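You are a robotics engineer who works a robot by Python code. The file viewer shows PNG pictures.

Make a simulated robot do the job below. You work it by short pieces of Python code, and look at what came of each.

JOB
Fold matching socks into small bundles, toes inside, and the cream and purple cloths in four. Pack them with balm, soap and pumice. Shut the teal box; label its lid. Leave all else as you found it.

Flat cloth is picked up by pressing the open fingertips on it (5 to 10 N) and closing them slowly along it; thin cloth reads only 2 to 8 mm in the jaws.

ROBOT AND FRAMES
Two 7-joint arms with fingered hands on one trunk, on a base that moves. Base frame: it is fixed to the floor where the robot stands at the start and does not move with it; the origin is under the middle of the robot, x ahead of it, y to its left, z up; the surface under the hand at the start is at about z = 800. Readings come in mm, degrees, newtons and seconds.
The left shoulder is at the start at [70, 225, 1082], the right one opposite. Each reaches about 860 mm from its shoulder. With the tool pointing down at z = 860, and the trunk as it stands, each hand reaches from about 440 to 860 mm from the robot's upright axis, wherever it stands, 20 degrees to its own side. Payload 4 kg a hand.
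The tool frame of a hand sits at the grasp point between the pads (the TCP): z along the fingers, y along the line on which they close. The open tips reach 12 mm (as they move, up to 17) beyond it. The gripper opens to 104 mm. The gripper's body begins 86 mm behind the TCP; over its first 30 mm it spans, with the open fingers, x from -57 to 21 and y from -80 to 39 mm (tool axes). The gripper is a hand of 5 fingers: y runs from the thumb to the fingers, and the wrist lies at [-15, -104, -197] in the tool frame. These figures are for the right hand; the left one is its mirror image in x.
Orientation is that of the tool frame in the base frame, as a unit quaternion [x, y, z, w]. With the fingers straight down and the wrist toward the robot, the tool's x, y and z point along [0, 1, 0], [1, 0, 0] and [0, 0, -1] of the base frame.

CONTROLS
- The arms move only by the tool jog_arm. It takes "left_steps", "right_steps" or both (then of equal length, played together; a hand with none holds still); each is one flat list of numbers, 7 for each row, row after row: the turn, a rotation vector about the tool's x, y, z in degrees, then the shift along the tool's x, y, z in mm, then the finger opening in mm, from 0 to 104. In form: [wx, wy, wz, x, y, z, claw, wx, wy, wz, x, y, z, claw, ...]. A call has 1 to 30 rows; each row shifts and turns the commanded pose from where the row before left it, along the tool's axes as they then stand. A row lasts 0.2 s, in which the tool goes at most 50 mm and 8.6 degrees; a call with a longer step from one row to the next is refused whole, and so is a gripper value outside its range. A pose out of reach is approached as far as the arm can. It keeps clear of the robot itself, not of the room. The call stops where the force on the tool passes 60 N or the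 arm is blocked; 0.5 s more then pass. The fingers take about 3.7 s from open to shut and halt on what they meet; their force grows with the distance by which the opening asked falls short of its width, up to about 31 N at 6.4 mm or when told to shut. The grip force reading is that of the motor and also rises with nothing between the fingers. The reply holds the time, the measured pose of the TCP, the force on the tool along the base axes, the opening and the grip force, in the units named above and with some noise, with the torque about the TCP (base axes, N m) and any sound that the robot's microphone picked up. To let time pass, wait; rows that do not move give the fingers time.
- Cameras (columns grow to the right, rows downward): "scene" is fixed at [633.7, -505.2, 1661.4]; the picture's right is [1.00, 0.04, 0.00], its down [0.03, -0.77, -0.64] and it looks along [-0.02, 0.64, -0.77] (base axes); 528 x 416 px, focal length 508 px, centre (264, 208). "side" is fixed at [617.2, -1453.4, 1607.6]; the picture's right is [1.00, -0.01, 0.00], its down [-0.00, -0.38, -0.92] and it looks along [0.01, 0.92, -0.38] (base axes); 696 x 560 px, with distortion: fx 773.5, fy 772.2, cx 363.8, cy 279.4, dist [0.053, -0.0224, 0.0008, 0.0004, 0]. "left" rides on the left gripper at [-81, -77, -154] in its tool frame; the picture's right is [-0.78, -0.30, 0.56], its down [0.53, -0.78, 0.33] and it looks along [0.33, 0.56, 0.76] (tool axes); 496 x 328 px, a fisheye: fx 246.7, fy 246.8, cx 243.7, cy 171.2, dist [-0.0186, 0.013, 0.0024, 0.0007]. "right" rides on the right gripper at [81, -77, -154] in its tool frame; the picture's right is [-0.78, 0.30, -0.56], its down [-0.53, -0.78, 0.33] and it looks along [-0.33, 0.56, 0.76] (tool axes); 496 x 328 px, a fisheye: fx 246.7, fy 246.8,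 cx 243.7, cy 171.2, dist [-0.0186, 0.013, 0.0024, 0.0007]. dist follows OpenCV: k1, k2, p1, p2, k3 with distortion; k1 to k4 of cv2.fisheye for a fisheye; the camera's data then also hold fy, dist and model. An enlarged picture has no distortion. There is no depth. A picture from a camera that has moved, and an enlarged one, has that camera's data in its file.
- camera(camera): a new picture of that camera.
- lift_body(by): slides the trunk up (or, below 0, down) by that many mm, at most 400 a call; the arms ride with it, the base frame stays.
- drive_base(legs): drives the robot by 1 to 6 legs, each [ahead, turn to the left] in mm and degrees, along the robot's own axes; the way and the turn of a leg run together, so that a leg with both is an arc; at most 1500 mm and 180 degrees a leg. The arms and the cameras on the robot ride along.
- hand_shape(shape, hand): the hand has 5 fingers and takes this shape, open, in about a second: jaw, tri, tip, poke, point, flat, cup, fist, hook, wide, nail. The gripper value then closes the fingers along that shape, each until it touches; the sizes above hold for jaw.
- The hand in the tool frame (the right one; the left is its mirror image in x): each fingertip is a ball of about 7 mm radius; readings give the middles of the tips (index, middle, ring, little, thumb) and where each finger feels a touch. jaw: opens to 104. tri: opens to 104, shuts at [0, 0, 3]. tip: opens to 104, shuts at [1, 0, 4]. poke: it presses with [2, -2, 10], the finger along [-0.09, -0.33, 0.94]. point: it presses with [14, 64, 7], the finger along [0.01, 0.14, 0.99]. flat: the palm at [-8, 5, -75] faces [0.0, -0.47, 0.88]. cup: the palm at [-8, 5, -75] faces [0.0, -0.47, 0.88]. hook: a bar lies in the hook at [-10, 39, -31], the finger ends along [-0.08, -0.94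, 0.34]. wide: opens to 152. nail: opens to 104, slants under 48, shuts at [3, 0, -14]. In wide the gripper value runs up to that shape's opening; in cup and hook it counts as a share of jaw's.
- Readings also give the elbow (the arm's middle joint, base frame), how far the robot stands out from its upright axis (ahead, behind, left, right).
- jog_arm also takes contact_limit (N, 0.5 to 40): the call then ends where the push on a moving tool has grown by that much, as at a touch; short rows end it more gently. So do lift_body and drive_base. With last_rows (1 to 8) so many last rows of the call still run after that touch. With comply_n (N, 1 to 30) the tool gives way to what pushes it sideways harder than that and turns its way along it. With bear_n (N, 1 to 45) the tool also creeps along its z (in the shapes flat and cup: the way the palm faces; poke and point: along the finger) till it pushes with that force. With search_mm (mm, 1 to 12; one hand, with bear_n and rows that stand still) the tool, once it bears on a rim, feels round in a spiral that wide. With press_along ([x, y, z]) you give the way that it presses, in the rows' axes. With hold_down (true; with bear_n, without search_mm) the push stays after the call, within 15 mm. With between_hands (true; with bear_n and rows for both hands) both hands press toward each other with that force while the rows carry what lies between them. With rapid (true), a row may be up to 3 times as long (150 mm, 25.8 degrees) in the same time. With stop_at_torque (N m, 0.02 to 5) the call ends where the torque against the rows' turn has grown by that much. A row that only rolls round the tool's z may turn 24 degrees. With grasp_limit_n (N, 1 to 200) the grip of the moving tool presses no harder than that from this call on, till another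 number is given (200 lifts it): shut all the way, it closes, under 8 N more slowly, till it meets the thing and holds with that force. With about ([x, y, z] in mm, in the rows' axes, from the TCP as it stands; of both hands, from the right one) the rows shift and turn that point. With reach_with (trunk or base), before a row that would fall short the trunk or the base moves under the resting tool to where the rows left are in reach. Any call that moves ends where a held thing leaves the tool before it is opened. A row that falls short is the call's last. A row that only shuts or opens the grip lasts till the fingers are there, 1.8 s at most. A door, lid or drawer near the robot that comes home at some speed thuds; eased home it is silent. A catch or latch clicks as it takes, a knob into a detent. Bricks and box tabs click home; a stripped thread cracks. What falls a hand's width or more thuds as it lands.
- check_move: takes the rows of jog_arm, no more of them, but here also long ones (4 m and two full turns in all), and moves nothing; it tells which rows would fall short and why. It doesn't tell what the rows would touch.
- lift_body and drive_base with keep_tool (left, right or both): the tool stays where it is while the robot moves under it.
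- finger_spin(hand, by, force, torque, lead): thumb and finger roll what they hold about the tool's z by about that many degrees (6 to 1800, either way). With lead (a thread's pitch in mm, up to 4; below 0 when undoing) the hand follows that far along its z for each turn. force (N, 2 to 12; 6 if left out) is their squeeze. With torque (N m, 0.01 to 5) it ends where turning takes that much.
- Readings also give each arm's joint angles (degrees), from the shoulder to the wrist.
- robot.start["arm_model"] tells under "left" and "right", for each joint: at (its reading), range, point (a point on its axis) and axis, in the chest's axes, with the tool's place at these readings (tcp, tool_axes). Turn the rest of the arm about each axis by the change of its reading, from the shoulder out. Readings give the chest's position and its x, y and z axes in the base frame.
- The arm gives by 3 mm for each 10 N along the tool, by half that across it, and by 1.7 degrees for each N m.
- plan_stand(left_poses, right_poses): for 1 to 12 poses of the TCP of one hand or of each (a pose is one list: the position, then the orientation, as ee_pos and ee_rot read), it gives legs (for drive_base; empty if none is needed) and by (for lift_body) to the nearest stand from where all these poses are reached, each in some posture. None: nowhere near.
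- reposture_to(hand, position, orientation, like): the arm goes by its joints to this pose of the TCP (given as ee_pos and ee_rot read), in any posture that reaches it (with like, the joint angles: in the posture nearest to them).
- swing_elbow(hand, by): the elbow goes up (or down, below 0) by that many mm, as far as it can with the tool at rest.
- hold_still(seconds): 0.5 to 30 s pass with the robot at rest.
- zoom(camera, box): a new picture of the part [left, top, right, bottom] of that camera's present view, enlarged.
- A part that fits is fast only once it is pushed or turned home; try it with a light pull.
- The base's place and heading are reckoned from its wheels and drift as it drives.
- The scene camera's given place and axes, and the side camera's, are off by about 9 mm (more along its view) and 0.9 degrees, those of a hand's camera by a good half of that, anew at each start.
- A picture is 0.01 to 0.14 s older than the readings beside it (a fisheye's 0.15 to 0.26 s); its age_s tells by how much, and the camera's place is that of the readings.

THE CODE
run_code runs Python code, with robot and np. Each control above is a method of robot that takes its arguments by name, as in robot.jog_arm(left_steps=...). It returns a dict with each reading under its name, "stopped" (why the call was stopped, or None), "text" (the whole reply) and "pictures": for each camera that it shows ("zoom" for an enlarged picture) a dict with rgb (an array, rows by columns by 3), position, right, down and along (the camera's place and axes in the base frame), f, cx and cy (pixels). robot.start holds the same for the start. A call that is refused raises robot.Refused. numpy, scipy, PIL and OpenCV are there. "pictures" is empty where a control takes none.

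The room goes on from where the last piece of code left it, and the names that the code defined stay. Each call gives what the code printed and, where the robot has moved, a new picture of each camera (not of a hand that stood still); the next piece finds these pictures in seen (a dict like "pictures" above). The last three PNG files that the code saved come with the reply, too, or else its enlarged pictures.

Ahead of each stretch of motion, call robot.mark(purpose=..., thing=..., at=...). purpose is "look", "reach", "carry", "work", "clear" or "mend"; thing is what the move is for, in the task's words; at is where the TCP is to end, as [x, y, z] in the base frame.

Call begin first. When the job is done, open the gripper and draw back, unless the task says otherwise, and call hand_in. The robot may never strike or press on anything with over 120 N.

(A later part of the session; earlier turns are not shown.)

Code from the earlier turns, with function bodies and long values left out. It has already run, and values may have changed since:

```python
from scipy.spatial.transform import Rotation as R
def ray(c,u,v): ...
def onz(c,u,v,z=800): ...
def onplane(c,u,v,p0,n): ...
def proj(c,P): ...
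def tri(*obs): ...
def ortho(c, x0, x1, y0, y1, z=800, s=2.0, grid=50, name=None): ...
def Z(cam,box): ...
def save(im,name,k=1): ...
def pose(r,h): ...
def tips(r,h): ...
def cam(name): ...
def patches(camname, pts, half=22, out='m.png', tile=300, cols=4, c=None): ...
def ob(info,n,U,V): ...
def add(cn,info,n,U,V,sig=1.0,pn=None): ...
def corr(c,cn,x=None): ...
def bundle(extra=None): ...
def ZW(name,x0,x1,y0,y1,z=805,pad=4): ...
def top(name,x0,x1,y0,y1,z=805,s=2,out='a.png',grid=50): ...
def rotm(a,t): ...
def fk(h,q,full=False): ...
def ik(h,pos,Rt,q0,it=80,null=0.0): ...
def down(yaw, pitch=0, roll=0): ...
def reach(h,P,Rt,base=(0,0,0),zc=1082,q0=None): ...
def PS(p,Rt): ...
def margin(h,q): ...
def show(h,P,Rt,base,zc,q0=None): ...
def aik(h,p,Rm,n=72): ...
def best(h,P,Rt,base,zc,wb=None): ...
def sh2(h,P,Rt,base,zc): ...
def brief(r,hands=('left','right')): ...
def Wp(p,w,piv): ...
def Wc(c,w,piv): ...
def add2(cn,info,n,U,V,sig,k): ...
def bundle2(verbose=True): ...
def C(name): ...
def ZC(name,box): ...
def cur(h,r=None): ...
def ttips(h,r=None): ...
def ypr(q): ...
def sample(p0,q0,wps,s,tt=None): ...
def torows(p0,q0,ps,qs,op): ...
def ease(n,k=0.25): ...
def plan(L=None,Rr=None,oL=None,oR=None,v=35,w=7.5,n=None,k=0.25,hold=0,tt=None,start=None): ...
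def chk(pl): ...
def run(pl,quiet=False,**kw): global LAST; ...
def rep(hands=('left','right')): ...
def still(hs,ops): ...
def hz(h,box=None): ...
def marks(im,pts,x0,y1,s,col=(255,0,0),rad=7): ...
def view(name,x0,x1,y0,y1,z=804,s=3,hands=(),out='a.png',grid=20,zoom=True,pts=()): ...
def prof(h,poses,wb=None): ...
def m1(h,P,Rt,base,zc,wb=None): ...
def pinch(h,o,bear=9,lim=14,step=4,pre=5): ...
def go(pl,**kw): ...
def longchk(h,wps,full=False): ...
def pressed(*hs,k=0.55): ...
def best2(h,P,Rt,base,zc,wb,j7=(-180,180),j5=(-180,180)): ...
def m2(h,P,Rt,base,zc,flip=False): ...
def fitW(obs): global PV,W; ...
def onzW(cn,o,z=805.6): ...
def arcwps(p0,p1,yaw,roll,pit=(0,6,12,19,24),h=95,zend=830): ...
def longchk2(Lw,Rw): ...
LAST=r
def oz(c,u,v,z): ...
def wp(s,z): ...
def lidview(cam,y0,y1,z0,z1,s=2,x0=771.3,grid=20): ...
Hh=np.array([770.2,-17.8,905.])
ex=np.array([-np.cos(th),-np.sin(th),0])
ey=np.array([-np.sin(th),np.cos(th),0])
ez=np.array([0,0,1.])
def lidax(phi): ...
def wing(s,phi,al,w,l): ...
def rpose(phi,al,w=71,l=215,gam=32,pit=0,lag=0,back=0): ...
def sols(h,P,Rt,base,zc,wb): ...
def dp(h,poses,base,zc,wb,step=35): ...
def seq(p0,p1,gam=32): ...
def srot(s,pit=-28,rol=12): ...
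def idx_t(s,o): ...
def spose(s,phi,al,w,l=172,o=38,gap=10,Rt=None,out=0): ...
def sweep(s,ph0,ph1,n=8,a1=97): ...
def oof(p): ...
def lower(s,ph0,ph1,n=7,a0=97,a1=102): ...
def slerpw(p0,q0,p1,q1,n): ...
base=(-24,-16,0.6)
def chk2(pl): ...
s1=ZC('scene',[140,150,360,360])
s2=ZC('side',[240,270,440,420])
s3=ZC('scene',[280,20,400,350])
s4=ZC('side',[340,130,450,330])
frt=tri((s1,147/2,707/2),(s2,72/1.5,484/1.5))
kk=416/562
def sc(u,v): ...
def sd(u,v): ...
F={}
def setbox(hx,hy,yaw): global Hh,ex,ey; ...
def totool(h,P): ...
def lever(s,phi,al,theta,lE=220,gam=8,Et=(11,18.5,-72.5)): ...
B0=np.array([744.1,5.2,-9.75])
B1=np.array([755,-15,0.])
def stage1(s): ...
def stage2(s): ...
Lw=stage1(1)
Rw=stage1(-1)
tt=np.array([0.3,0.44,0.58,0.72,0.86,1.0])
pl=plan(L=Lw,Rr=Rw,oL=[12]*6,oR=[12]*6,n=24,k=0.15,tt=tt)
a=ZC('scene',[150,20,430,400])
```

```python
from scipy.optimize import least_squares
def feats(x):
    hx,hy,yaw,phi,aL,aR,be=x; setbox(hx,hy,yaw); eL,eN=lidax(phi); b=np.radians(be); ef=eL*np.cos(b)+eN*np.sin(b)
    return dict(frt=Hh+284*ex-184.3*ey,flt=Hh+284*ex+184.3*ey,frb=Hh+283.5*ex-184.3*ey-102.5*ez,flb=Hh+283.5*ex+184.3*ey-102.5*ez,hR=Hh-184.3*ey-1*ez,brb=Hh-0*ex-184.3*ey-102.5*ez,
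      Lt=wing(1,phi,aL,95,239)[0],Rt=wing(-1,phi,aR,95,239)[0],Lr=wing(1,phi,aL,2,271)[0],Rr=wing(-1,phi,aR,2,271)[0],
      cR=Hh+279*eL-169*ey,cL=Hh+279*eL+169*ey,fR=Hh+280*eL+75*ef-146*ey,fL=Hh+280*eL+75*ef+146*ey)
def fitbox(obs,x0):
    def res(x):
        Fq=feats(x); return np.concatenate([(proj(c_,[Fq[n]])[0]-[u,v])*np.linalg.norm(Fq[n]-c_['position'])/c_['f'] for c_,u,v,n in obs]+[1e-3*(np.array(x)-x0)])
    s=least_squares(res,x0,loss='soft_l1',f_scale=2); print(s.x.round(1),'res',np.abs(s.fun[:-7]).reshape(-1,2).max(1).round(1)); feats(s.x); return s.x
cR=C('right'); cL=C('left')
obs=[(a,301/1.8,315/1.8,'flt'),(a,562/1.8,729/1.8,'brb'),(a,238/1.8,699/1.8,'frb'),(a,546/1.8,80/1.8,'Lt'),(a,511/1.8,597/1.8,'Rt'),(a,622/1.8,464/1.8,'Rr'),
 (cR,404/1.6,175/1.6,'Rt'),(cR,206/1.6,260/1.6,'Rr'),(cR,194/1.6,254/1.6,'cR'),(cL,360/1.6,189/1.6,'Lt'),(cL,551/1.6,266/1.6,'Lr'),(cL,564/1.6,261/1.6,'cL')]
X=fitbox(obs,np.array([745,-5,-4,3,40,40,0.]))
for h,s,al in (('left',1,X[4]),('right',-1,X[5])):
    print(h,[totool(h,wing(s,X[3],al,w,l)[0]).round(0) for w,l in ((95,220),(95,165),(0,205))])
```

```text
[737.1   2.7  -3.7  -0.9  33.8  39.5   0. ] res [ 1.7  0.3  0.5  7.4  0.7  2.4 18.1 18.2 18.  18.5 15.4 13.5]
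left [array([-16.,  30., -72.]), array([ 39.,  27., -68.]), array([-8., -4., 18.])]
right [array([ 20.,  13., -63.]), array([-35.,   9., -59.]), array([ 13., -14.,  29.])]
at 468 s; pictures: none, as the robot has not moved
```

```python
feats0=feats
def feats(x):
    Fq=feats0(x[:7])
    if len(x)>7:
        o=Hh+283.5*ex-102.5*ez; Q=R.from_rotvec(-ey*np.radians(x[7]))*R.from_rotvec(-ex*np.radians(x[8])); Fq={k:o+Q.apply(v-o)+[0,0,abs(np.radians(x[8]))*184] for k,v in Fq.items()}
    return Fq
def fitbox(obs,x0):
    def res(x):
        Fq=feats(x); return np.concatenate([(proj(c_,[Fq[n]])[0]-[u,v])*np.linalg.norm(Fq[n]-c_['position'])/c_['f'] for c_,u,v,n in obs]+[1e-3*(np.array(x)-x0)])
    s=least_squares(res,x0,loss='soft_l1',f_scale=2); print(s.x.round(1),'res',np.abs(s.fun[:-len(x0)]).reshape(-1,2).max(1).round(1)); feats(s.x); return s.x
X=fitbox(obs,np.array([745,-5,-4,3,40,40,0.,1,0.1])); print({k:v.round(0) for k,v in feats(X).items()})
s2=ZC('side',[240,270,440,430]); save(s2,'b.png',1.5)
s4=ZC('side',[340,130,450,330]); save(s4,'c.png',1.5)
```

```text
[739.9  -5.   -5.   -5.   40.5  37.    0.    3.2  -0. ] res [0.9 1.5 1.6 0.2 0.3 1.2 0.5 2.9 2.5 0.8 1.2 2.4]
{'frt': array([ 435., -163.,  905.]), 'flt': array([468., 204., 905.]), 'frb': array([ 441., -164.,  803.]), 'flb': array([474., 203., 802.]), 'hR': array([ 718., -188.,  920.]), 'brb': array([ 723., -189.,  818.]), 'Lt': array([ 701.,  242., 1161.]), 'Rt': array([ 663., -245., 1161.]), 'Lr': array([ 756.,  166., 1191.]), 'Rr': array([ 726., -176., 1191.]), 'cR': array([ 728., -174., 1199.]), 'cL': array([ 758.,  163., 1199.]), 'fR': array([ 732., -151., 1275.]), 'fL': array([ 758.,  140., 1275.])}
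at 468 s; pictures: b.png, c.png
```

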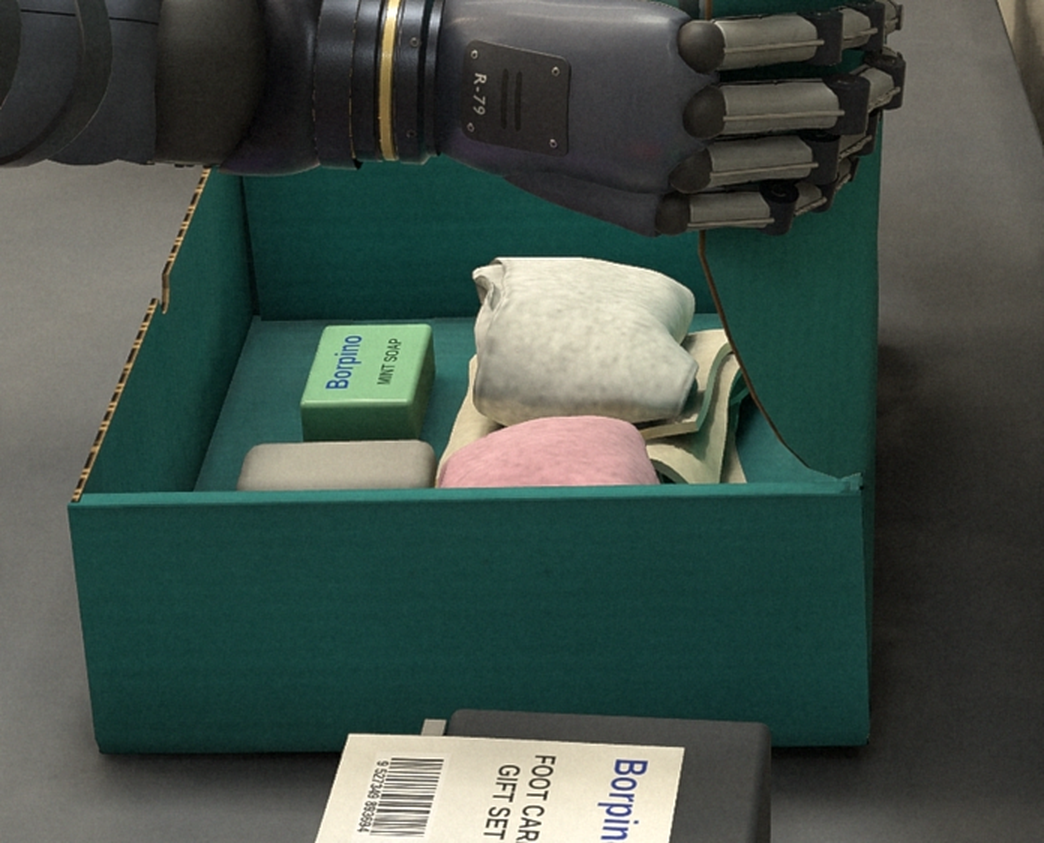

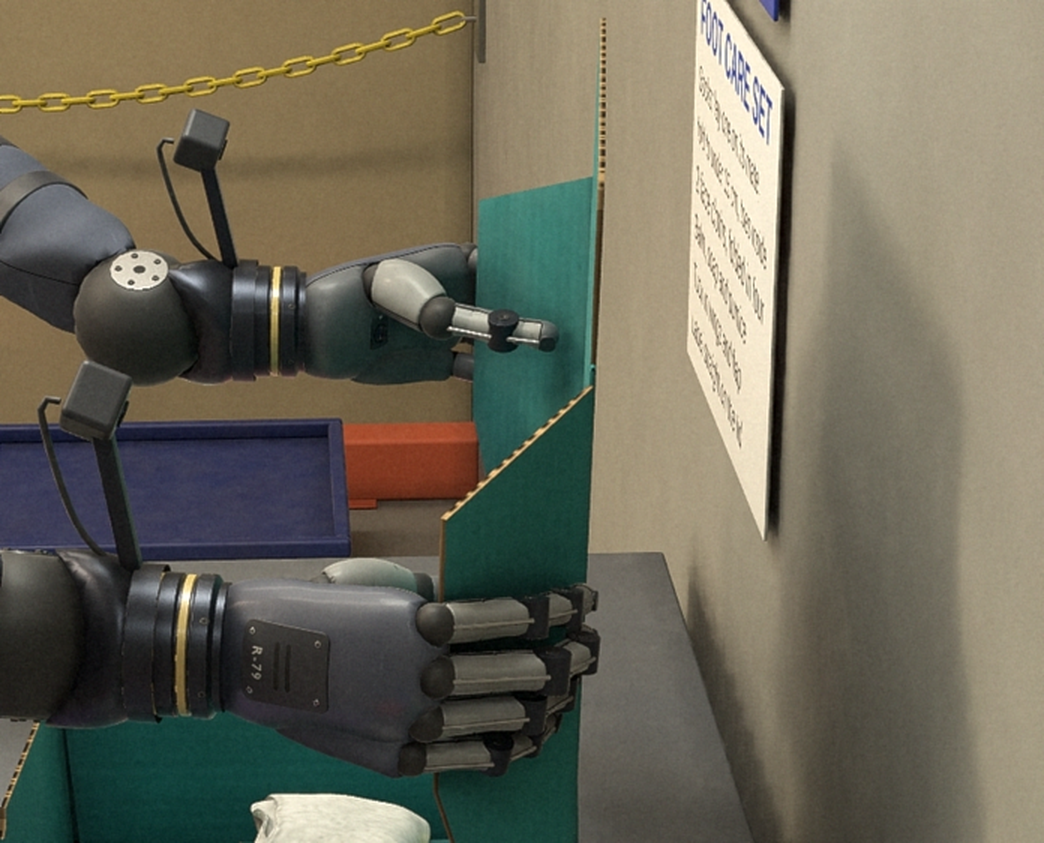

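```python
o=None; feats0(X[:7]); o=Hh+283.5*ex-102.5*ez; Q=R.from_rotvec(-ey*np.radians(X[7]))
for h,s,al in (('left',1,X[4]),('right',-1,X[5])):
    print(h,[totool(h,o+Q.apply(wing(s,X[3],al,w,l)[0]-o)).round(0) for w,l in ((95,205),(95,150),(0,190))])
Bn=np.array([736,-4,-5.]); B1=np.array([750,-14,0.])
def stage1b(s):
    out=[]
    for t in (1/3,2/3,1):
        al=39+18*t; setbox(*(Bn+(B1-Bn)*t)); p,q=lever(s,-1+3*t,al,al+16.5+t,lE=200,Et=(10,19,-64)); out.append((p+[0,0,15*max(0,1-1.6*t)],q))
    return out
def stage2(s):
    setbox(*B1); return [lever(s,2,al,74.5,lE=200,Et=(10,19+8*(al-57)/39,-64)) for al in np.linspace(65,96,5)]
Lw=stage1b(1)+stage2(1); Rw=stage1b(-1)+stage2(-1)
print(cur('left')[0],cur('right')[0])
for l_,w_ in zip(Lw,Rw): print(l_[0].round(0),w_[0].round(0),ypr(w_[1]))
longchk2(Lw,Rw)
```

```text
left [array([-18.,  18., -67.]), array([ 37.,  15., -64.]), array([-9., -8., 26.])]
right [array([ 20.,  19., -69.]), array([-35.,  15., -66.]), array([ 12., -10.,  22.])]
[ 739.6  187.1 1103.5] [ 710.7 -195.  1100.6]
[ 730.  185. 1093.] [ 708. -197. 1093.] [-65.2   0.   82. ]
[ 724.  179. 1086.] [ 713. -199. 1086.] [-69.8  -0.4  82.9]
[ 719.  173. 1085.] [ 719. -201. 1085.] [-74.5  -0.5  83.9]
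[ 712.  160. 1085.] [ 712. -188. 1085.] [-74.5  -0.5  83.9]
[ 707.  146. 1085.] [ 707. -174. 1085.] [-74.5  -0.5  83.9]
[ 703.  132. 1085.] [ 703. -160. 1085.] [-74.5  -0.5  83.9]
[ 702.  118. 1085.] [ 702. -146. 1085.] [-74.5  -0.5  83.9]
[ 702.  103. 1085.] [ 702. -131. 1085.] [-74.5  -0.5  83.9]
left hand would fall short: row 1 (row 1: joint 5 at its end (1 is at the shoulder); short by 9.0 mm and 7.0 degrees; another posture of the arm reaches the last pose; with reach_with the robot looks for a place from which the rows are in reach)
at 468 s; pictures: scene, side
```

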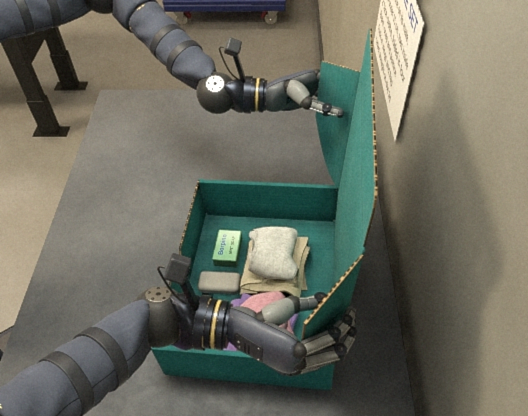

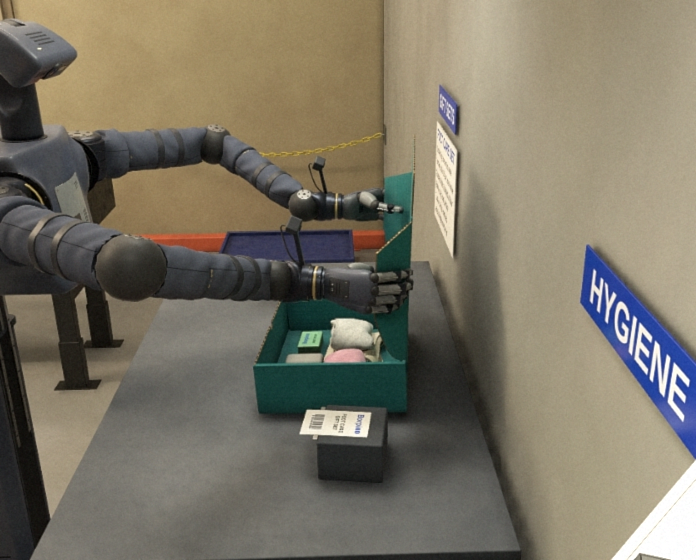

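```python
for h,Ws in (('left',Lw),('right',Rw)):
    for P,Rt in (cur(h),Ws[2],Ws[-1]):
        wb=int(LAST[h+'_joint angles'][5]>0); S=sols(h,P,Rt,base,1219,wb); S=S[np.argsort(-S[:,9])]
        print(h,P.round(0)); print(np.c_[S[::3,:7],S[::3,8],S[::3,9]+1219,S[::3,10]].round(0).astype(int))
tt=np.array([0.11,0.22,0.33,0.47,0.61,0.74,0.87,1.0]); ops=[14,18,30,50,70,88,102,104]
pl=plan(L=Lw,Rr=Rw,oL=ops,oR=ops,n=30,k=0.1,tt=tt); print(chk2(pl))
```

```text
left [ 740.  187. 1104.]
[[ 107   32 -140   87  164   51   47  390 1286    0]
 [  98   39 -124   87  162   48   33  419 1243    2]
 [  85   43 -105   87  161   44   19  436 1194    3]
 [  72   44  -84   87  161   41    4  438 1142    3]
 [  59   41  -64   87  163   37  -12  427 1091    1]
 [  37  -14   20   87 -164   37 -132  149  974    0]]
left [ 719.  173. 1085.]
[[ 108   16 -144   90 -162   76   42  306 1305    2]
 [  56   29  -64   90  158   74  -13  369 1062    6]
 [  47   23  -49   90  150   69  -23  341 1018   14]
 [  40   16  -35   90  144   63  -33  303  982   20]
 [  30  -20    6   90  131   36  -71  114  961    3]
 [  33    4  -20   90  137   54  -46  239  954   27]
 [  30  -10   -5   90  132   44  -60  167  949   13]]
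left [ 702.  103. 1085.]
[[ 110    5 -145   89 -152   80   44  242 1315    2]
 [ 103   13 -133   89 -161   85   34  283 1279    3]
 [  59   21  -69   89  156   83  -12  328 1063    8]
 [  49   17  -55   89  148   77  -21  304 1018   16]
 [  41   10  -42   89  140   71  -30  268  983   24]
 [  35    2  -31   89  133   64  -39  224  959   25]
 [  28  -17  -10   89  121   46  -55  123  952    6]
 [  31   -8  -20   89  126   55  -47  175  949   15]]
right [ 711. -195. 1101.]
[[ 112   26 -147   96   -1  -67 -135 -357 1316    0]
 [ 104   34 -132   96   -6  -66 -147 -396 1273   15]
 [  92   40 -115   96  -10  -64 -160 -423 1222   12]
 [  59   41  -69   96  -19  -57  171 -426 1092    1]
 [  47   35  -51   96  -21  -54  158 -403 1040   14]
 [  39   27  -36   96  -22  -49  144 -367  996   28]
 [  33   18  -23   96  -22  -45  129 -320  963   41]
 [  29  -17   12   96   -8  -34   70 -131  953    6]
 [  29    8  -12   96  -20  -41  114 -265  943   31]
 [  28   -7    2   96  -14  -36   90 -188  939   16]]
right [ 719. -201. 1085.]
[[ 109   17 -145   91   19  -77 -138 -310 1307    2]
 [ 102   25 -131   91   11  -80 -149 -349 1267   16]
 [  92   30 -116   91    2  -81 -160 -376 1220   12]
 [  80   33  -99   91   -6  -81 -171 -390 1167    1]
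 [  53   29  -59   91  -25  -74  164 -368 1047    8]
 [  44   22  -44   91  -32  -68  154 -336 1004   18]
 [  37   14  -31   91  -38  -62  144 -294  972   28]
 [  30  -19    6   91  -50  -36  109 -117  958    4]
 [  33    4  -19   91  -43  -55  134 -244  952   27]
 [  30   -9   -5   91  -48  -45  121 -172  946   14]]
right [ 702. -131. 1085.]
[[ 110    6 -146   90   28  -81 -135 -245 1317    1]
 [ 103   13 -134   90   19  -86 -145 -287 1281   13]
 [  95   20 -120   90    9  -88 -156 -319 1236   16]
 [  85   24 -106   90   -1  -89 -167 -339 1185    5]
 [  55   21  -65   90  -26  -82  165 -327 1047    7]
 [  46   16  -51   90  -35  -76  156 -299 1005   16]
 [  39    8  -38   90  -43  -70  147 -260  973   25]
 [  33    0  -27   90  -50  -62  139 -214  953   23]
 [  29  -13  -13   90  -57  -50  128 -145  947   10]]
left hand would fall short: row 2 (row 2: joint 5 at its end (1 is at the shoulder); short by 4.0 mm and 2.0 degrees; another posture of the arm reaches the last pose; with reach_with the robot looks for a place from which the row
at 468 s; pictures: scene, side
```

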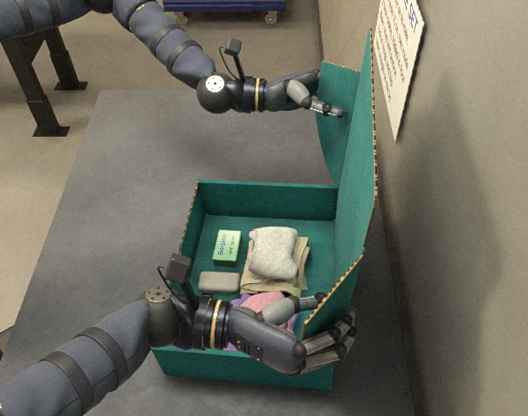

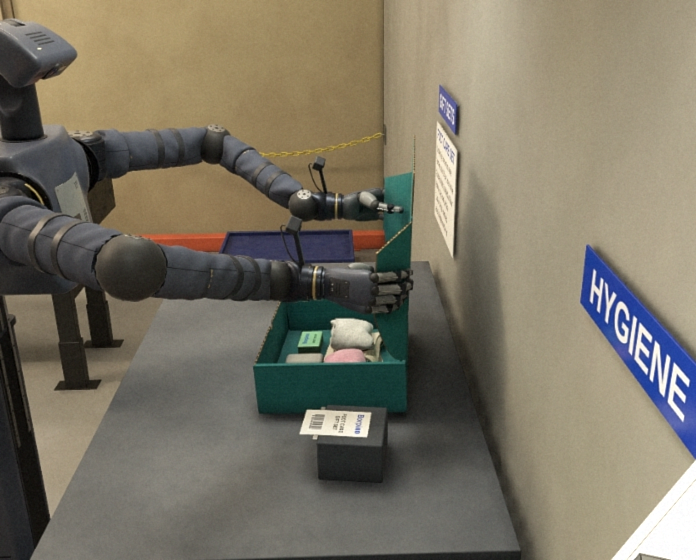

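```python
robot.mark(purpose='work',thing='box wings',at=Lw[-1][0].round().tolist())
LAST=robot.swing_elbow(hand='left',by=-105); rep()
pl=plan(L=Lw,Rr=Rw,oL=ops,oR=ops,n=30,k=0.1,tt=tt); print(chk2(pl))
```

```text
t 469.6 stopped: None
  left [ 739.7  187.1 1102.7] ypr [ 50.6  -2.7 -85.6] F [ 1.1  1.4 -1.9] open 12.6 grip 0.1 q [61, 42, -67, 87, 163, 38, -9] elb [267.0, 408.0, 1099.0]
  right [ 710.7 -195.  1100.2] ypr [-58.7  -2.9  85.2] F [-3.6 -3.6 -5.5] open 10.4 grip 0.5 q [90, 40, -112, 96, -11, -64, -162] elb [307.0, -447.0, 1213.0]
    left_touch : [[-9.8, 20.7, -64.8], None, None, [47.8, 17.1, -60.5], None]
    right_touch : [None, None, None, [-48.6, 16.1, -65.8], [-1.3, -5.0, 5.2]]
left hand would fall short: row 3 (row 3: joint 5 at its end (1 is at the shoulder); short by 3.0 mm and 3.0 degrees; another posture of the arm reaches the last pose; with reach_with the robot looks for a place from which the row
at 470 s; pictures: scene, side
```

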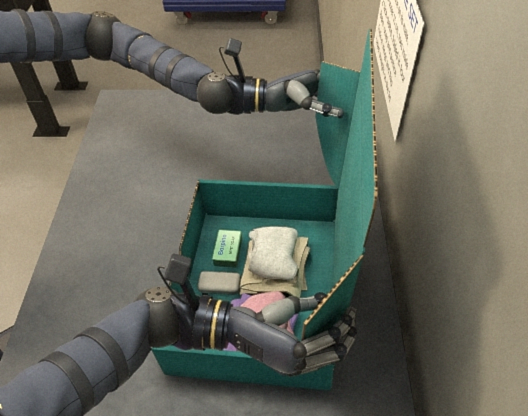

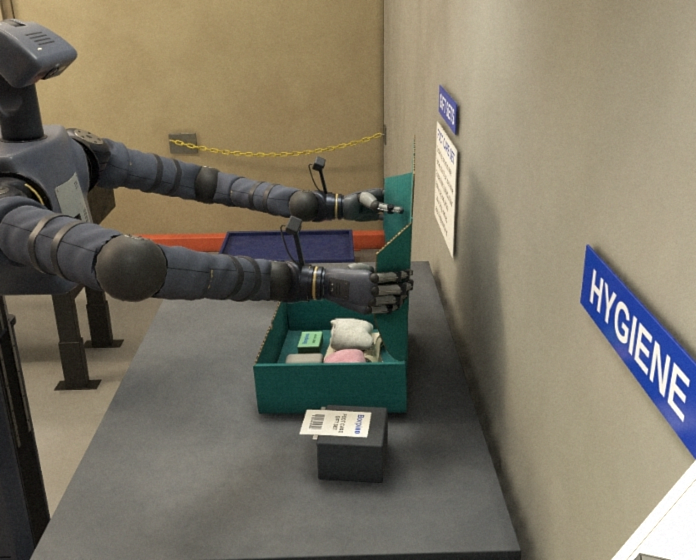

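```python
lever.__defaults__=(220,4,(11,18.5,-72.5))
Lw=stage1b(1)+stage2(1); Rw=stage1b(-1)+stage2(-1)
pl=plan(L=Lw,Rr=Rw,oL=ops,oR=ops,n=30,k=0.1,tt=tt); print(chk2(pl))
r=go(pl,contact_limit=28)
a=ZC('scene',[150,20,430,400]); save(a,'a.png',1.8)
cR=C('right'); cL=C('left'); save(cR,'b.png',1.6); save(cL,'c.png',1.6)
```

```text
every row is in reach left 
t 476.1 stopped: None
  left [ 702.5  104.4 1089.9] ypr [ 75.   -0.5 -88. ] F [3.  6.1 1.1] open 100.4 grip 0.0 q [54, 20, -64, 88, 149, 80, -11] elb [302.0, 296.0, 1041.0]
  right [ 701.7 -131.3 1090.7] ypr [-74.7  -0.4  87.8] F [-2.4 -7.6 -5.6] open 99.0 grip 0.0 q [85, 23, -107, 89, -3, -90, -162] elb [353.0, -357.0, 1186.0]
    left_touch : [[-5.6, 50.4, 5.9], None, None, None, None]
    right_touch : [None, [-11.3, 54.4, 5.8], None, [-47.4, 21.0, -62.7], None]
    left joints allow a turn about the tool's z of : [360.0, -60.0]
    right joints allow a turn about the tool's z of : [280.0, -50.0]
at 476 s; pictures: scene, right, left, side, a.png, b.png, c.png
```

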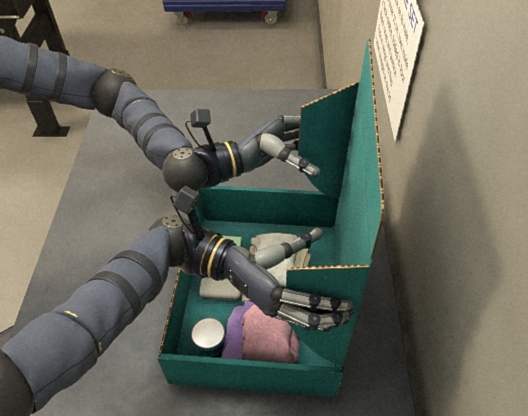

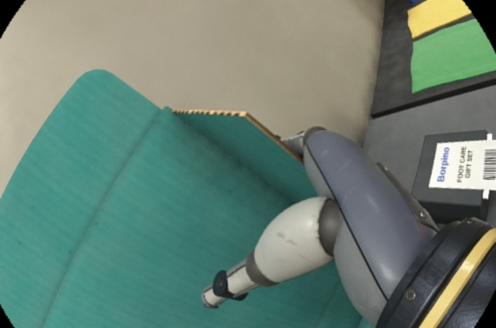

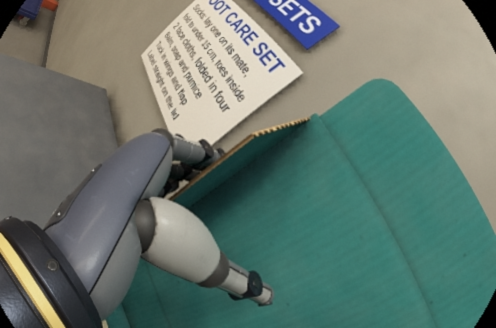

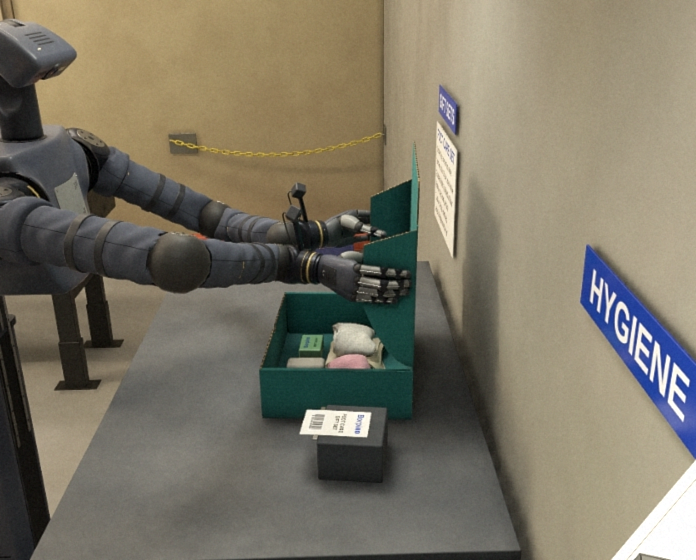

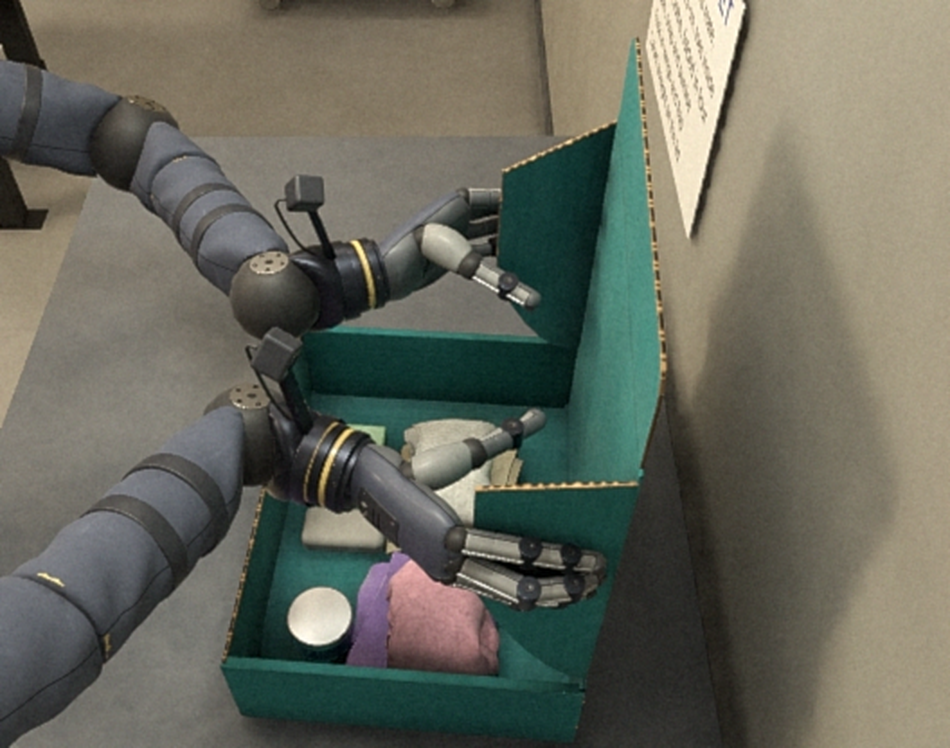

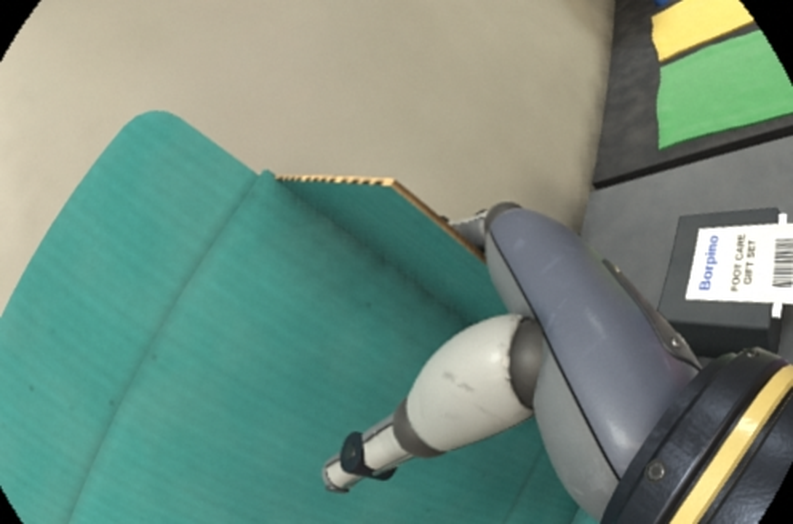

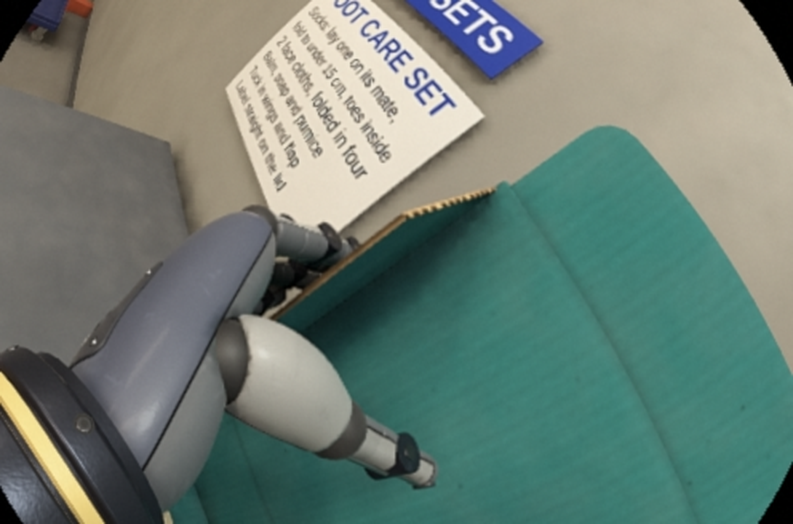

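```python
s2=ZC('side',[240,270,440,430]); save(s2,'b.png',1.5)
obs=[(a,302/1.8,328/1.8,'flt'),(a,221/1.8,664/1.8,'frt'),(a,574/1.8,742/1.8,'brb'),(a,242/1.8,714/1.8,'frb'),(a,503/1.8,172/1.8,'Lt'),(a,476/1.8,488/1.8,'Rt'),(a,636/1.8,484/1.8,'Rr'),(a,614/1.8,123/1.8,'Lr'),
 (cR,391/1.6,181/1.6,'Rt'),(cR,275/1.6,178/1.6,'Rr'),(cR,267/1.6,172/1.6,'cR'),(cL,403/1.6,215/1.6,'Lt'),(cL,496/1.6,190/1.6,'Lr'),(cL,502/1.6,183/1.6,'cL')]
X=fitbox(obs,np.array([750,-14,-2,2,100,100,0.,0.5,0.1])); print({k:v.round(0) for k,v in feats(X).items()})
print(ttips('left').round(1),ttips('right').round(1))
```

```text
[743.3 -11.7  -3.4  -1.1 108.3  95.8   0.    0.4  -0.1] res [3.4 2.7 2.8 2.8 0.8 2.3 0.5 3.8 1.1 2.2 2.8 0.9 1.3 3.6]
{'frt': array([ 448., -179.,  906.]), 'flt': array([470., 189., 905.]), 'frb': array([ 450., -179.,  803.]), 'flb': array([471., 189., 802.]), 'hR': array([ 732., -196.,  907.]), 'brb': array([ 733., -196.,  805.]), 'Lt': array([ 664.,  134., 1147.]), 'Rt': array([ 642., -166., 1148.]), 'Lr': array([ 754.,  158., 1178.]), 'Rr': array([ 734., -181., 1179.]), 'cR': array([ 736., -180., 1187.]), 'cL': array([ 756.,  157., 1186.]), 'fR': array([ 738., -157., 1263.]), 'fL': array([ 755.,  134., 1262.])}
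[[ 720.4  156.1 1095.7]
 [ 720.3  158.1 1079.4]
 [ 718.5  162.2 1062.6]
 [ 697.4  162.6 1049. ]
 [ 689.3   45.7 1089.4]] [[ 719.6 -188.  1097. ]
 [ 721.6 -188.5 1080.2]
 [ 717.1 -188.4 1063.5]
 [ 698.1 -188.4 1048.3]
 [ 687.5  -73.1 1090.7]]
at 476 s; pictures: b.png
```

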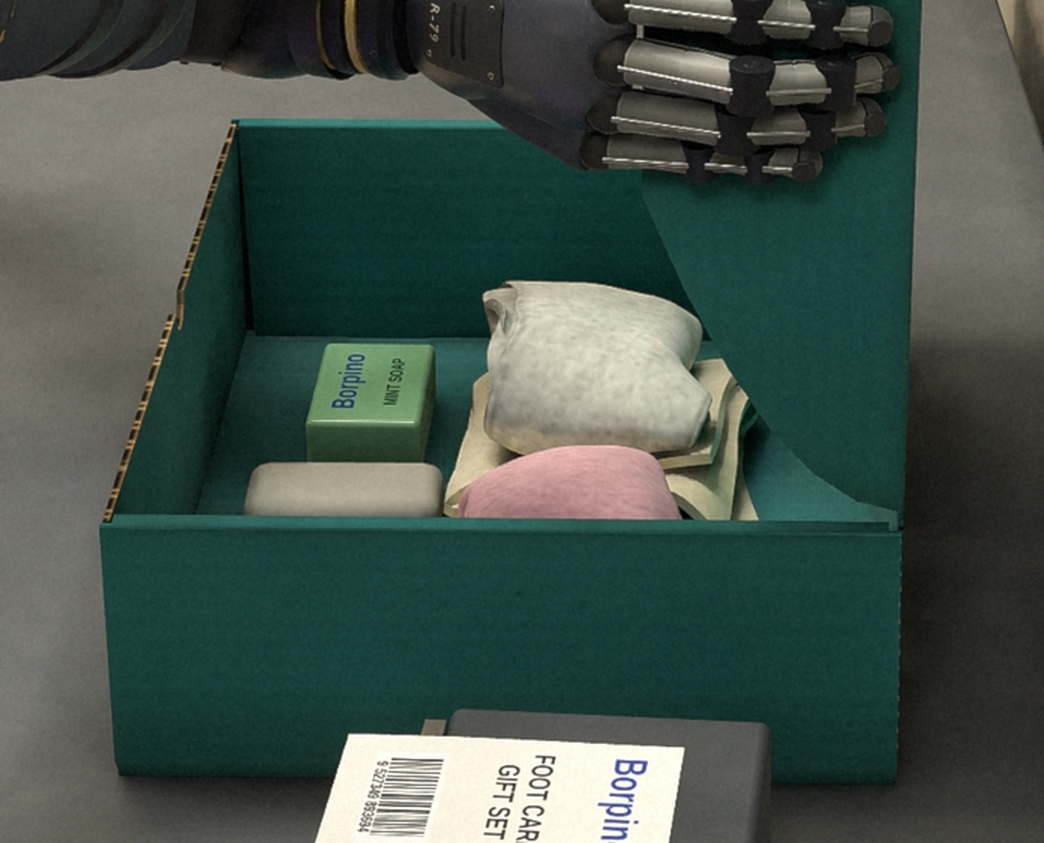

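```python
setbox(743.3,-11.7,-3.4)
def hrot(s,theta,gam=4,phi=0):
    eL,eN=lidax(phi); t=np.radians(theta); g=np.radians(gam)
    z=-s*ey*np.cos(t)-eN*np.sin(t); y=-eN*np.cos(t)+s*ey*np.sin(t); z=z*np.cos(g)-eL*np.sin(g)
    return R.from_matrix(np.c_[np.cross(y,z),y,z])
def tpose(s,phi,al,w,l,Rt,o=100,gap=9):
    P,ew,no,eL=wing(s,phi,al,w,l); return P+no*gap-Rt.apply([2*s,o/2+8,3.5]),Rt
Lw=[tpose(1,-1,84,36,183,hrot(1,68)),tpose(1,-1,76,62,183,hrot(1,54))]
Rw=[tpose(-1,-1,76,22,183,hrot(-1,66),gap=12),tpose(-1,-1,72,62,183,hrot(-1,54))]
for l_,w_ in zip(Lw,Rw): print(l_[0].round(0),w_[0].round(0),ypr(l_[1]),ypr(w_[1]))
robot.mark(purpose='work',thing='box wings',at=Rw[-1][0].round().tolist())
pl=plan(L=Lw,Rr=Rw,n=9,k=0.2,tt=[0.4,1]); r=go(pl)
a=ZC('scene',[150,20,430,400]); save(a,'a.png',1.8)
cR=C('right'); cL=C('left'); save(cR,'b.png',1.6); save(cL,'c.png',1.6)
```

```text
[ 695.  122. 1091.] [ 693. -144. 1091.] [ 64.6   0.  -86. ] [-69.4   0.   86. ]
[ 661.  142. 1091.] [ 645. -159. 1091.] [ 50.6   0.  -86. ] [-57.4   0.   86. ]
t 478.8 stopped: None
  left [ 661.4  140.7 1091.5] ypr [ 50.2   0.4 -86.2] F [ 2.3  0.4 -0.9] open 101.2 grip 0.0 q [51, 43, -62, 105, 162, 51, -12] elb [240.0, 415.0, 1067.0]
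  right [ 645.1 -158.4 1090.5] ypr [-57.2  -0.2  86.1] F [-2.  -3.2 -5.5] open 97.6 grip 0.0 q [92, 40, -116, 109, -11, -75, -158] elb [307.0, -446.0, 1219.0]
    left_touch : [[-5.3, 45.0, 7.1], None, None, None, None]
    right_touch : [[8.5, 29.8, -51.8], None, None, None, None]
    left joints allow a turn about the tool's z of : [270.0, 0.0]
    right joints allow a turn about the tool's z of : [340.0, -60.0]
at 479 s; pictures: scene, right, left, side, a.png, b.png, c.png
```

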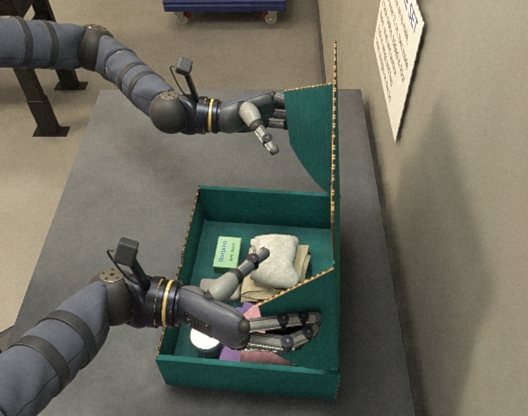

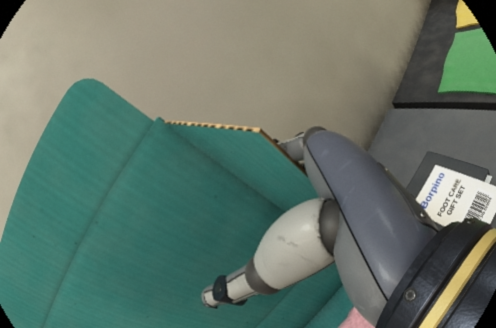

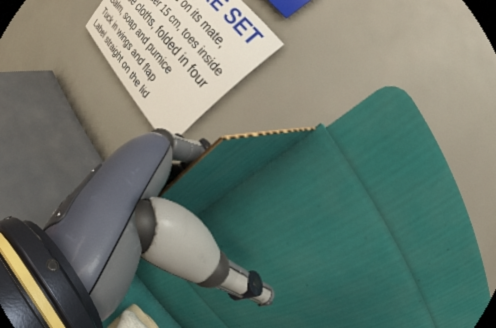

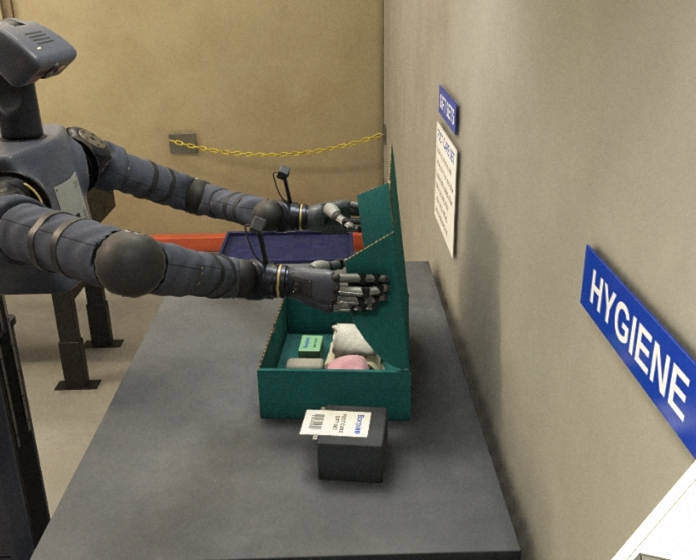

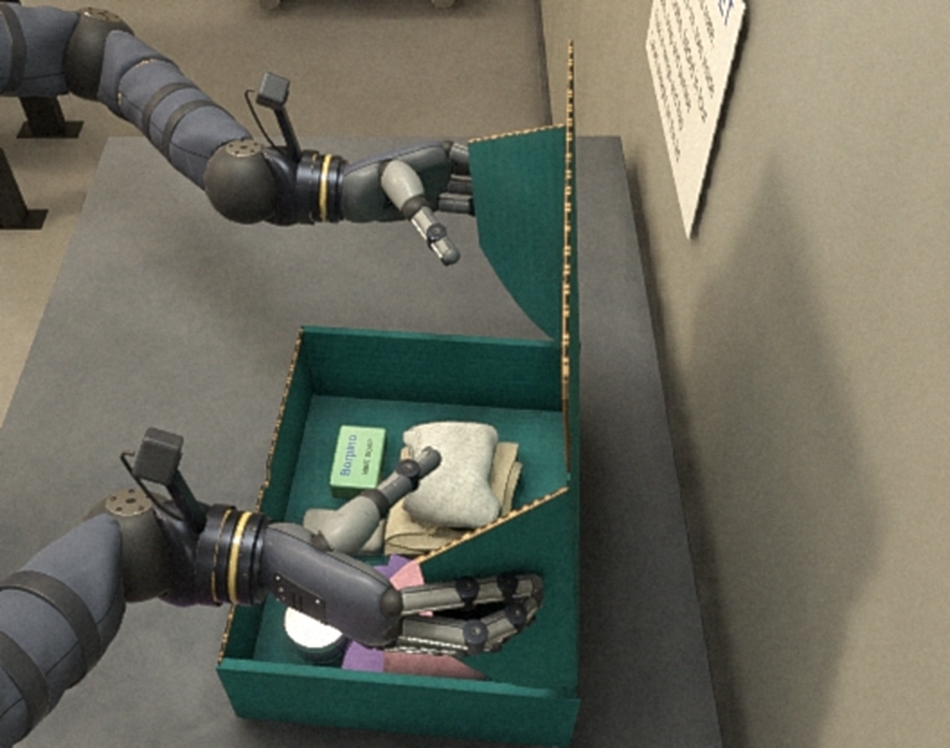

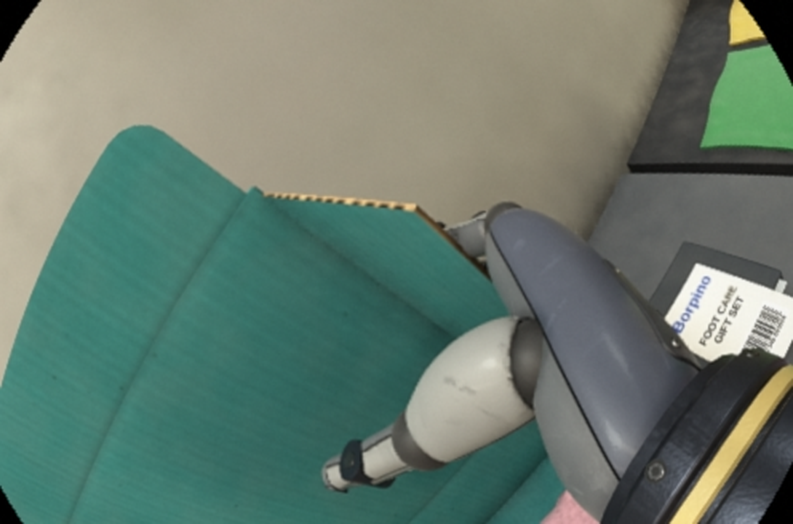

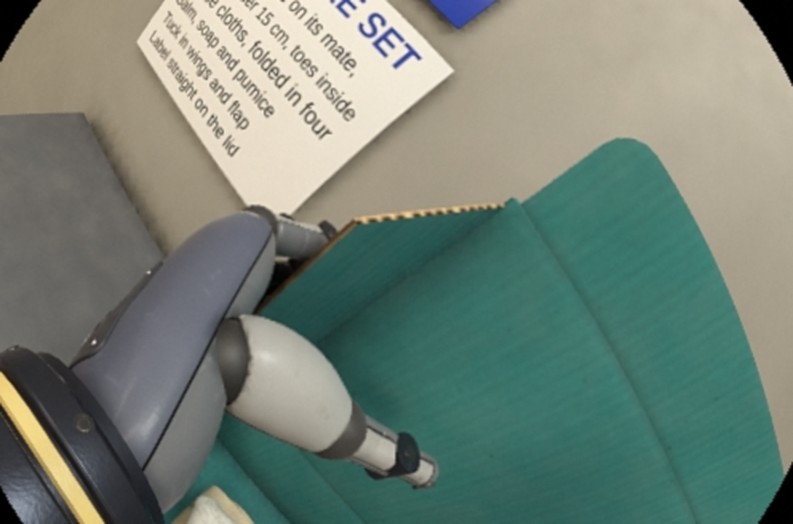

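```python
obs=[(a,301/1.8,326/1.8,'flt'),(a,217/1.8,666/1.8,'frt'),(a,567/1.8,745/1.8,'brb'),(a,238/1.8,717/1.8,'frb'),(a,469/1.8,141/1.8,'Lt'),(a,419/1.8,560/1.8,'Rt'),(a,565/1.8,490/1.8,'Rr'),(a,563/1.8,125/1.8,'Lr'),
 (cR,415/1.6,206/1.6,'Rt'),(cR,263/1.6,194/1.6,'Rr'),(cR,255/1.6,188/1.6,'cR'),(cL,355/1.6,220/1.6,'Lt'),(cL,505/1.6,206/1.6,'Lr'),(cL,512/1.6,200/1.6,'cL')]
X=fitbox(obs,np.array([743,-12,-3,6,75,65,0.,0.1,0.1])); print({k:v.round(0) for k,v in feats(X).items()})
def towing(s,P,X):
    feats0(X[:7]); o_,ew,no,eL=wing(s,X[3],X[4] if s>0 else X[5],0,0); d=np.array(P)-o_; return np.c_[d@ew,d@eL,d@no].round(0)
print(towing(1,ttips('left'),X)); print(towing(-1,ttips('right'),X))
LAST=robot.hold_still(seconds=0.6); rep()
```

```text
[740.7 -15.   -3.8   6.3  71.5  70.    0.    0.5   0.1] res [0.8 2.4 3.5 1.  1.  1.5 0.9 7.3 2.1 3.7 3.4 0.2 1.  4. ]
{'frt': array([ 444., -180.,  905.]), 'flt': array([469., 188., 906.]), 'frb': array([ 446., -180.,  802.]), 'flb': array([470., 188., 803.]), 'hR': array([ 728., -199.,  906.]), 'brb': array([ 728., -199.,  805.]), 'Lt': array([ 636.,  192., 1135.]), 'Rt': array([ 610., -210., 1134.]), 'Lr': array([ 717.,  157., 1177.]), 'Rr': array([ 695., -184., 1176.]), 'cR': array([ 696., -182., 1184.]), 'cL': array([ 718.,  155., 1185.]), 'fR': array([ 688., -159., 1260.]), 'fL': array([ 708.,  133., 1261.])}
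[[ 37. 196.   5.]
 [ 39. 180.  14.]
 [ 44. 163.  15.]
 [ 67. 151.  18.]
 [ 74. 199. -99.]]
[[ 34. 195.  13.]
 [ 35. 179.  13.]
 [ 41. 163.  14.]
 [ 63. 150.  20.]
 [ 69. 197. -99.]]
t 480.7 stopped: None
  left [ 661.   140.9 1091.1] ypr [ 50.3   0.3 -86.2] F [3.  0.2 0.1] open 101.2 grip 0.1 q [51, 43, -62, 105, 162, 51, -12] elb [239.0, 415.0, 1067.0]
  right [ 645.1 -158.5 1090.2] ypr [-57.3  -0.2  86. ] F [-2.7 -3.3 -5.8] open 95.4 grip 0.0 q [92, 40, -116, 109, -11, -75, -158] elb [307.0, -446.0, 1219.0]
    left_mean force : [2.87, 0.46, 0.16]
    left_touch : [[-6.5, 46.5, 6.0], None, None, None, None]
    right_mean force : [-2.76, -3.16, -5.71]
    right_touch : [None, None, None, [-46.4, 32.6, -48.2], None]
at 481 s; pictures: scene, side
```

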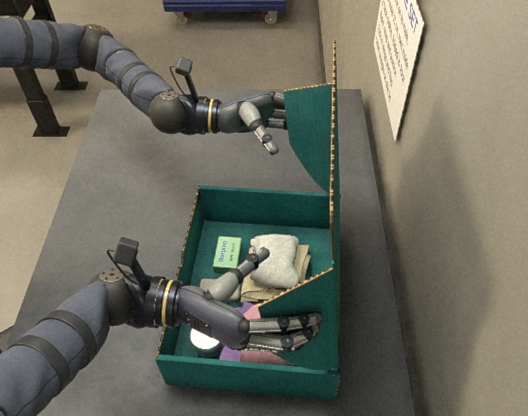

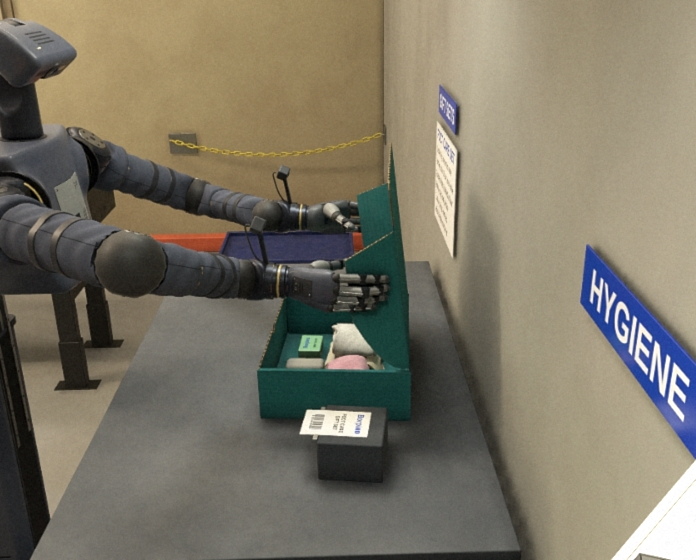

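```python
setbox(740.7,-15,-3.8)
def flap(phi,be,w,y=0):
    eL,eN=lidax(phi); b=np.radians(be); ef=eL*np.cos(b)+eN*np.sin(b); no=-eN*np.cos(b)+eL*np.sin(b)
    return Hh+280*eL+w*ef+y*ey,ef,no
def flever(s,phi,be,theta,y,Et=(19,-64),back=0):
    E,ef,no=flap(phi,be,75,y); eL,eN=lidax(phi); t=np.radians(theta)
    z=-(eL*np.cos(t)+eN*np.sin(t)); yy=-eN*np.cos(t)+eL*np.sin(t); Rt=R.from_matrix(np.c_[np.cross(yy,z),yy,z])
    return E+ef*back-Rt.apply([0,Et[0],Et[1]]),Rt
def flapseq(s,y,ph=4):
    return [flever(s,ph,be,be+19,y) for be in (0,20,40,58)]+[flever(s,ph,be,77+(be-58)*0.1,y,Et=(19+8*(be-58)/48,-64)) for be in (74,90,106)]
for s,h in ((1,'left'),(-1,'right')):
    p0,q0=cur(h); pre=flever(s,4,0,19,s*60,back=105)
    qa=hrot(s,35,gam=12); pa=p0+ex*55+s*ey*55+[0,0,35]
    mids=slerpw(pa,qa,*pre,3); mids=[(mids[0][0]+[-35,s*25,45],mids[0][1]),(mids[1][0]+[-25,s*10,40],mids[1][1]),pre]
    wps=[(pa,qa)]+mids
    pl=plan(**{('L' if s>0 else 'Rr'):wps},v=36,w=7.5); print(h,len(pl[h])//7,chk2(pl))
    longchk(h,wps+flapseq(s,s*60))
    print([w_[0].round(0).tolist() for w_ in wps+flapseq(s,s*60)])
```

```text
left 17 left hand would fall short: row 6, 7, 8, 9, 10, 11, 12, 13, 14, 15, 17 (row 6: joint 3, 5 at its end (1 is at the shoulder); short by 6.0 mm and 1.0 degrees; another posture of the arm reaches the last pose; with reach_with the ro
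left left hand would fall short: row 2, 3, 4, 5, 6, 7, 8, 9 (row 2: joint 3, 5 at its end (1 is at the shoulder); short by 67.0 mm and 17.0 degrees; another posture of the arm reaches the last pose; with reach_with the robot looks for a place from which the rows are in reach)

[[610.0, 199.0, 1126.0], [612.0, 173.0, 1228.0], [658.0, 107.0, 1280.0], [720.0, 46.0, 1298.0], [727.0, 46.0, 1193.0], [724.0, 46.0, 1193.0], [721.0, 46.0, 1192.0], [719.0, 47.0, 1191.0], [713.0, 47.0, 1170.0], [712.0, 47.0, 1148.0], [717.0, 47.0, 1127.0]]
right 17 right hand would fall short: row 7, 8, 9, 10, 11, 12, 13, 14, 15, 16, 17 (row 7: joint 3, 7 at its end (1 is at the shoulder); short by 31.0 mm and 7.0 degrees; another posture of the arm reaches the last pose; with reach_with the
right right hand would fall short: row 2, 3, 4, 5, 6, 7, 8, 9, 10, 11 (row 2: joint 3, 7 at its end (1 is at the shoulder); short by 56.0 mm and 14.0 degrees; another posture of the arm reaches the last pose; with reach_with the robot looks for a place from which the rows are in reach)

[[587.0, -210.0, 1125.0], [593.0, -189.0, 1228.0], [645.0, -129.0, 1280.0], [712.0, -73.0, 1298.0], [720.0, -74.0, 1193.0], [716.0, -74.0, 1193.0], [714.0, -73.0, 1192.0], [711.0, -73.0, 1191.0], [705.0, -73.0, 1170.0], [704.0, -73.0, 1148.0], [709.0, -73.0, 1127.0]]
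at 483 s; pictures: scene, side
```

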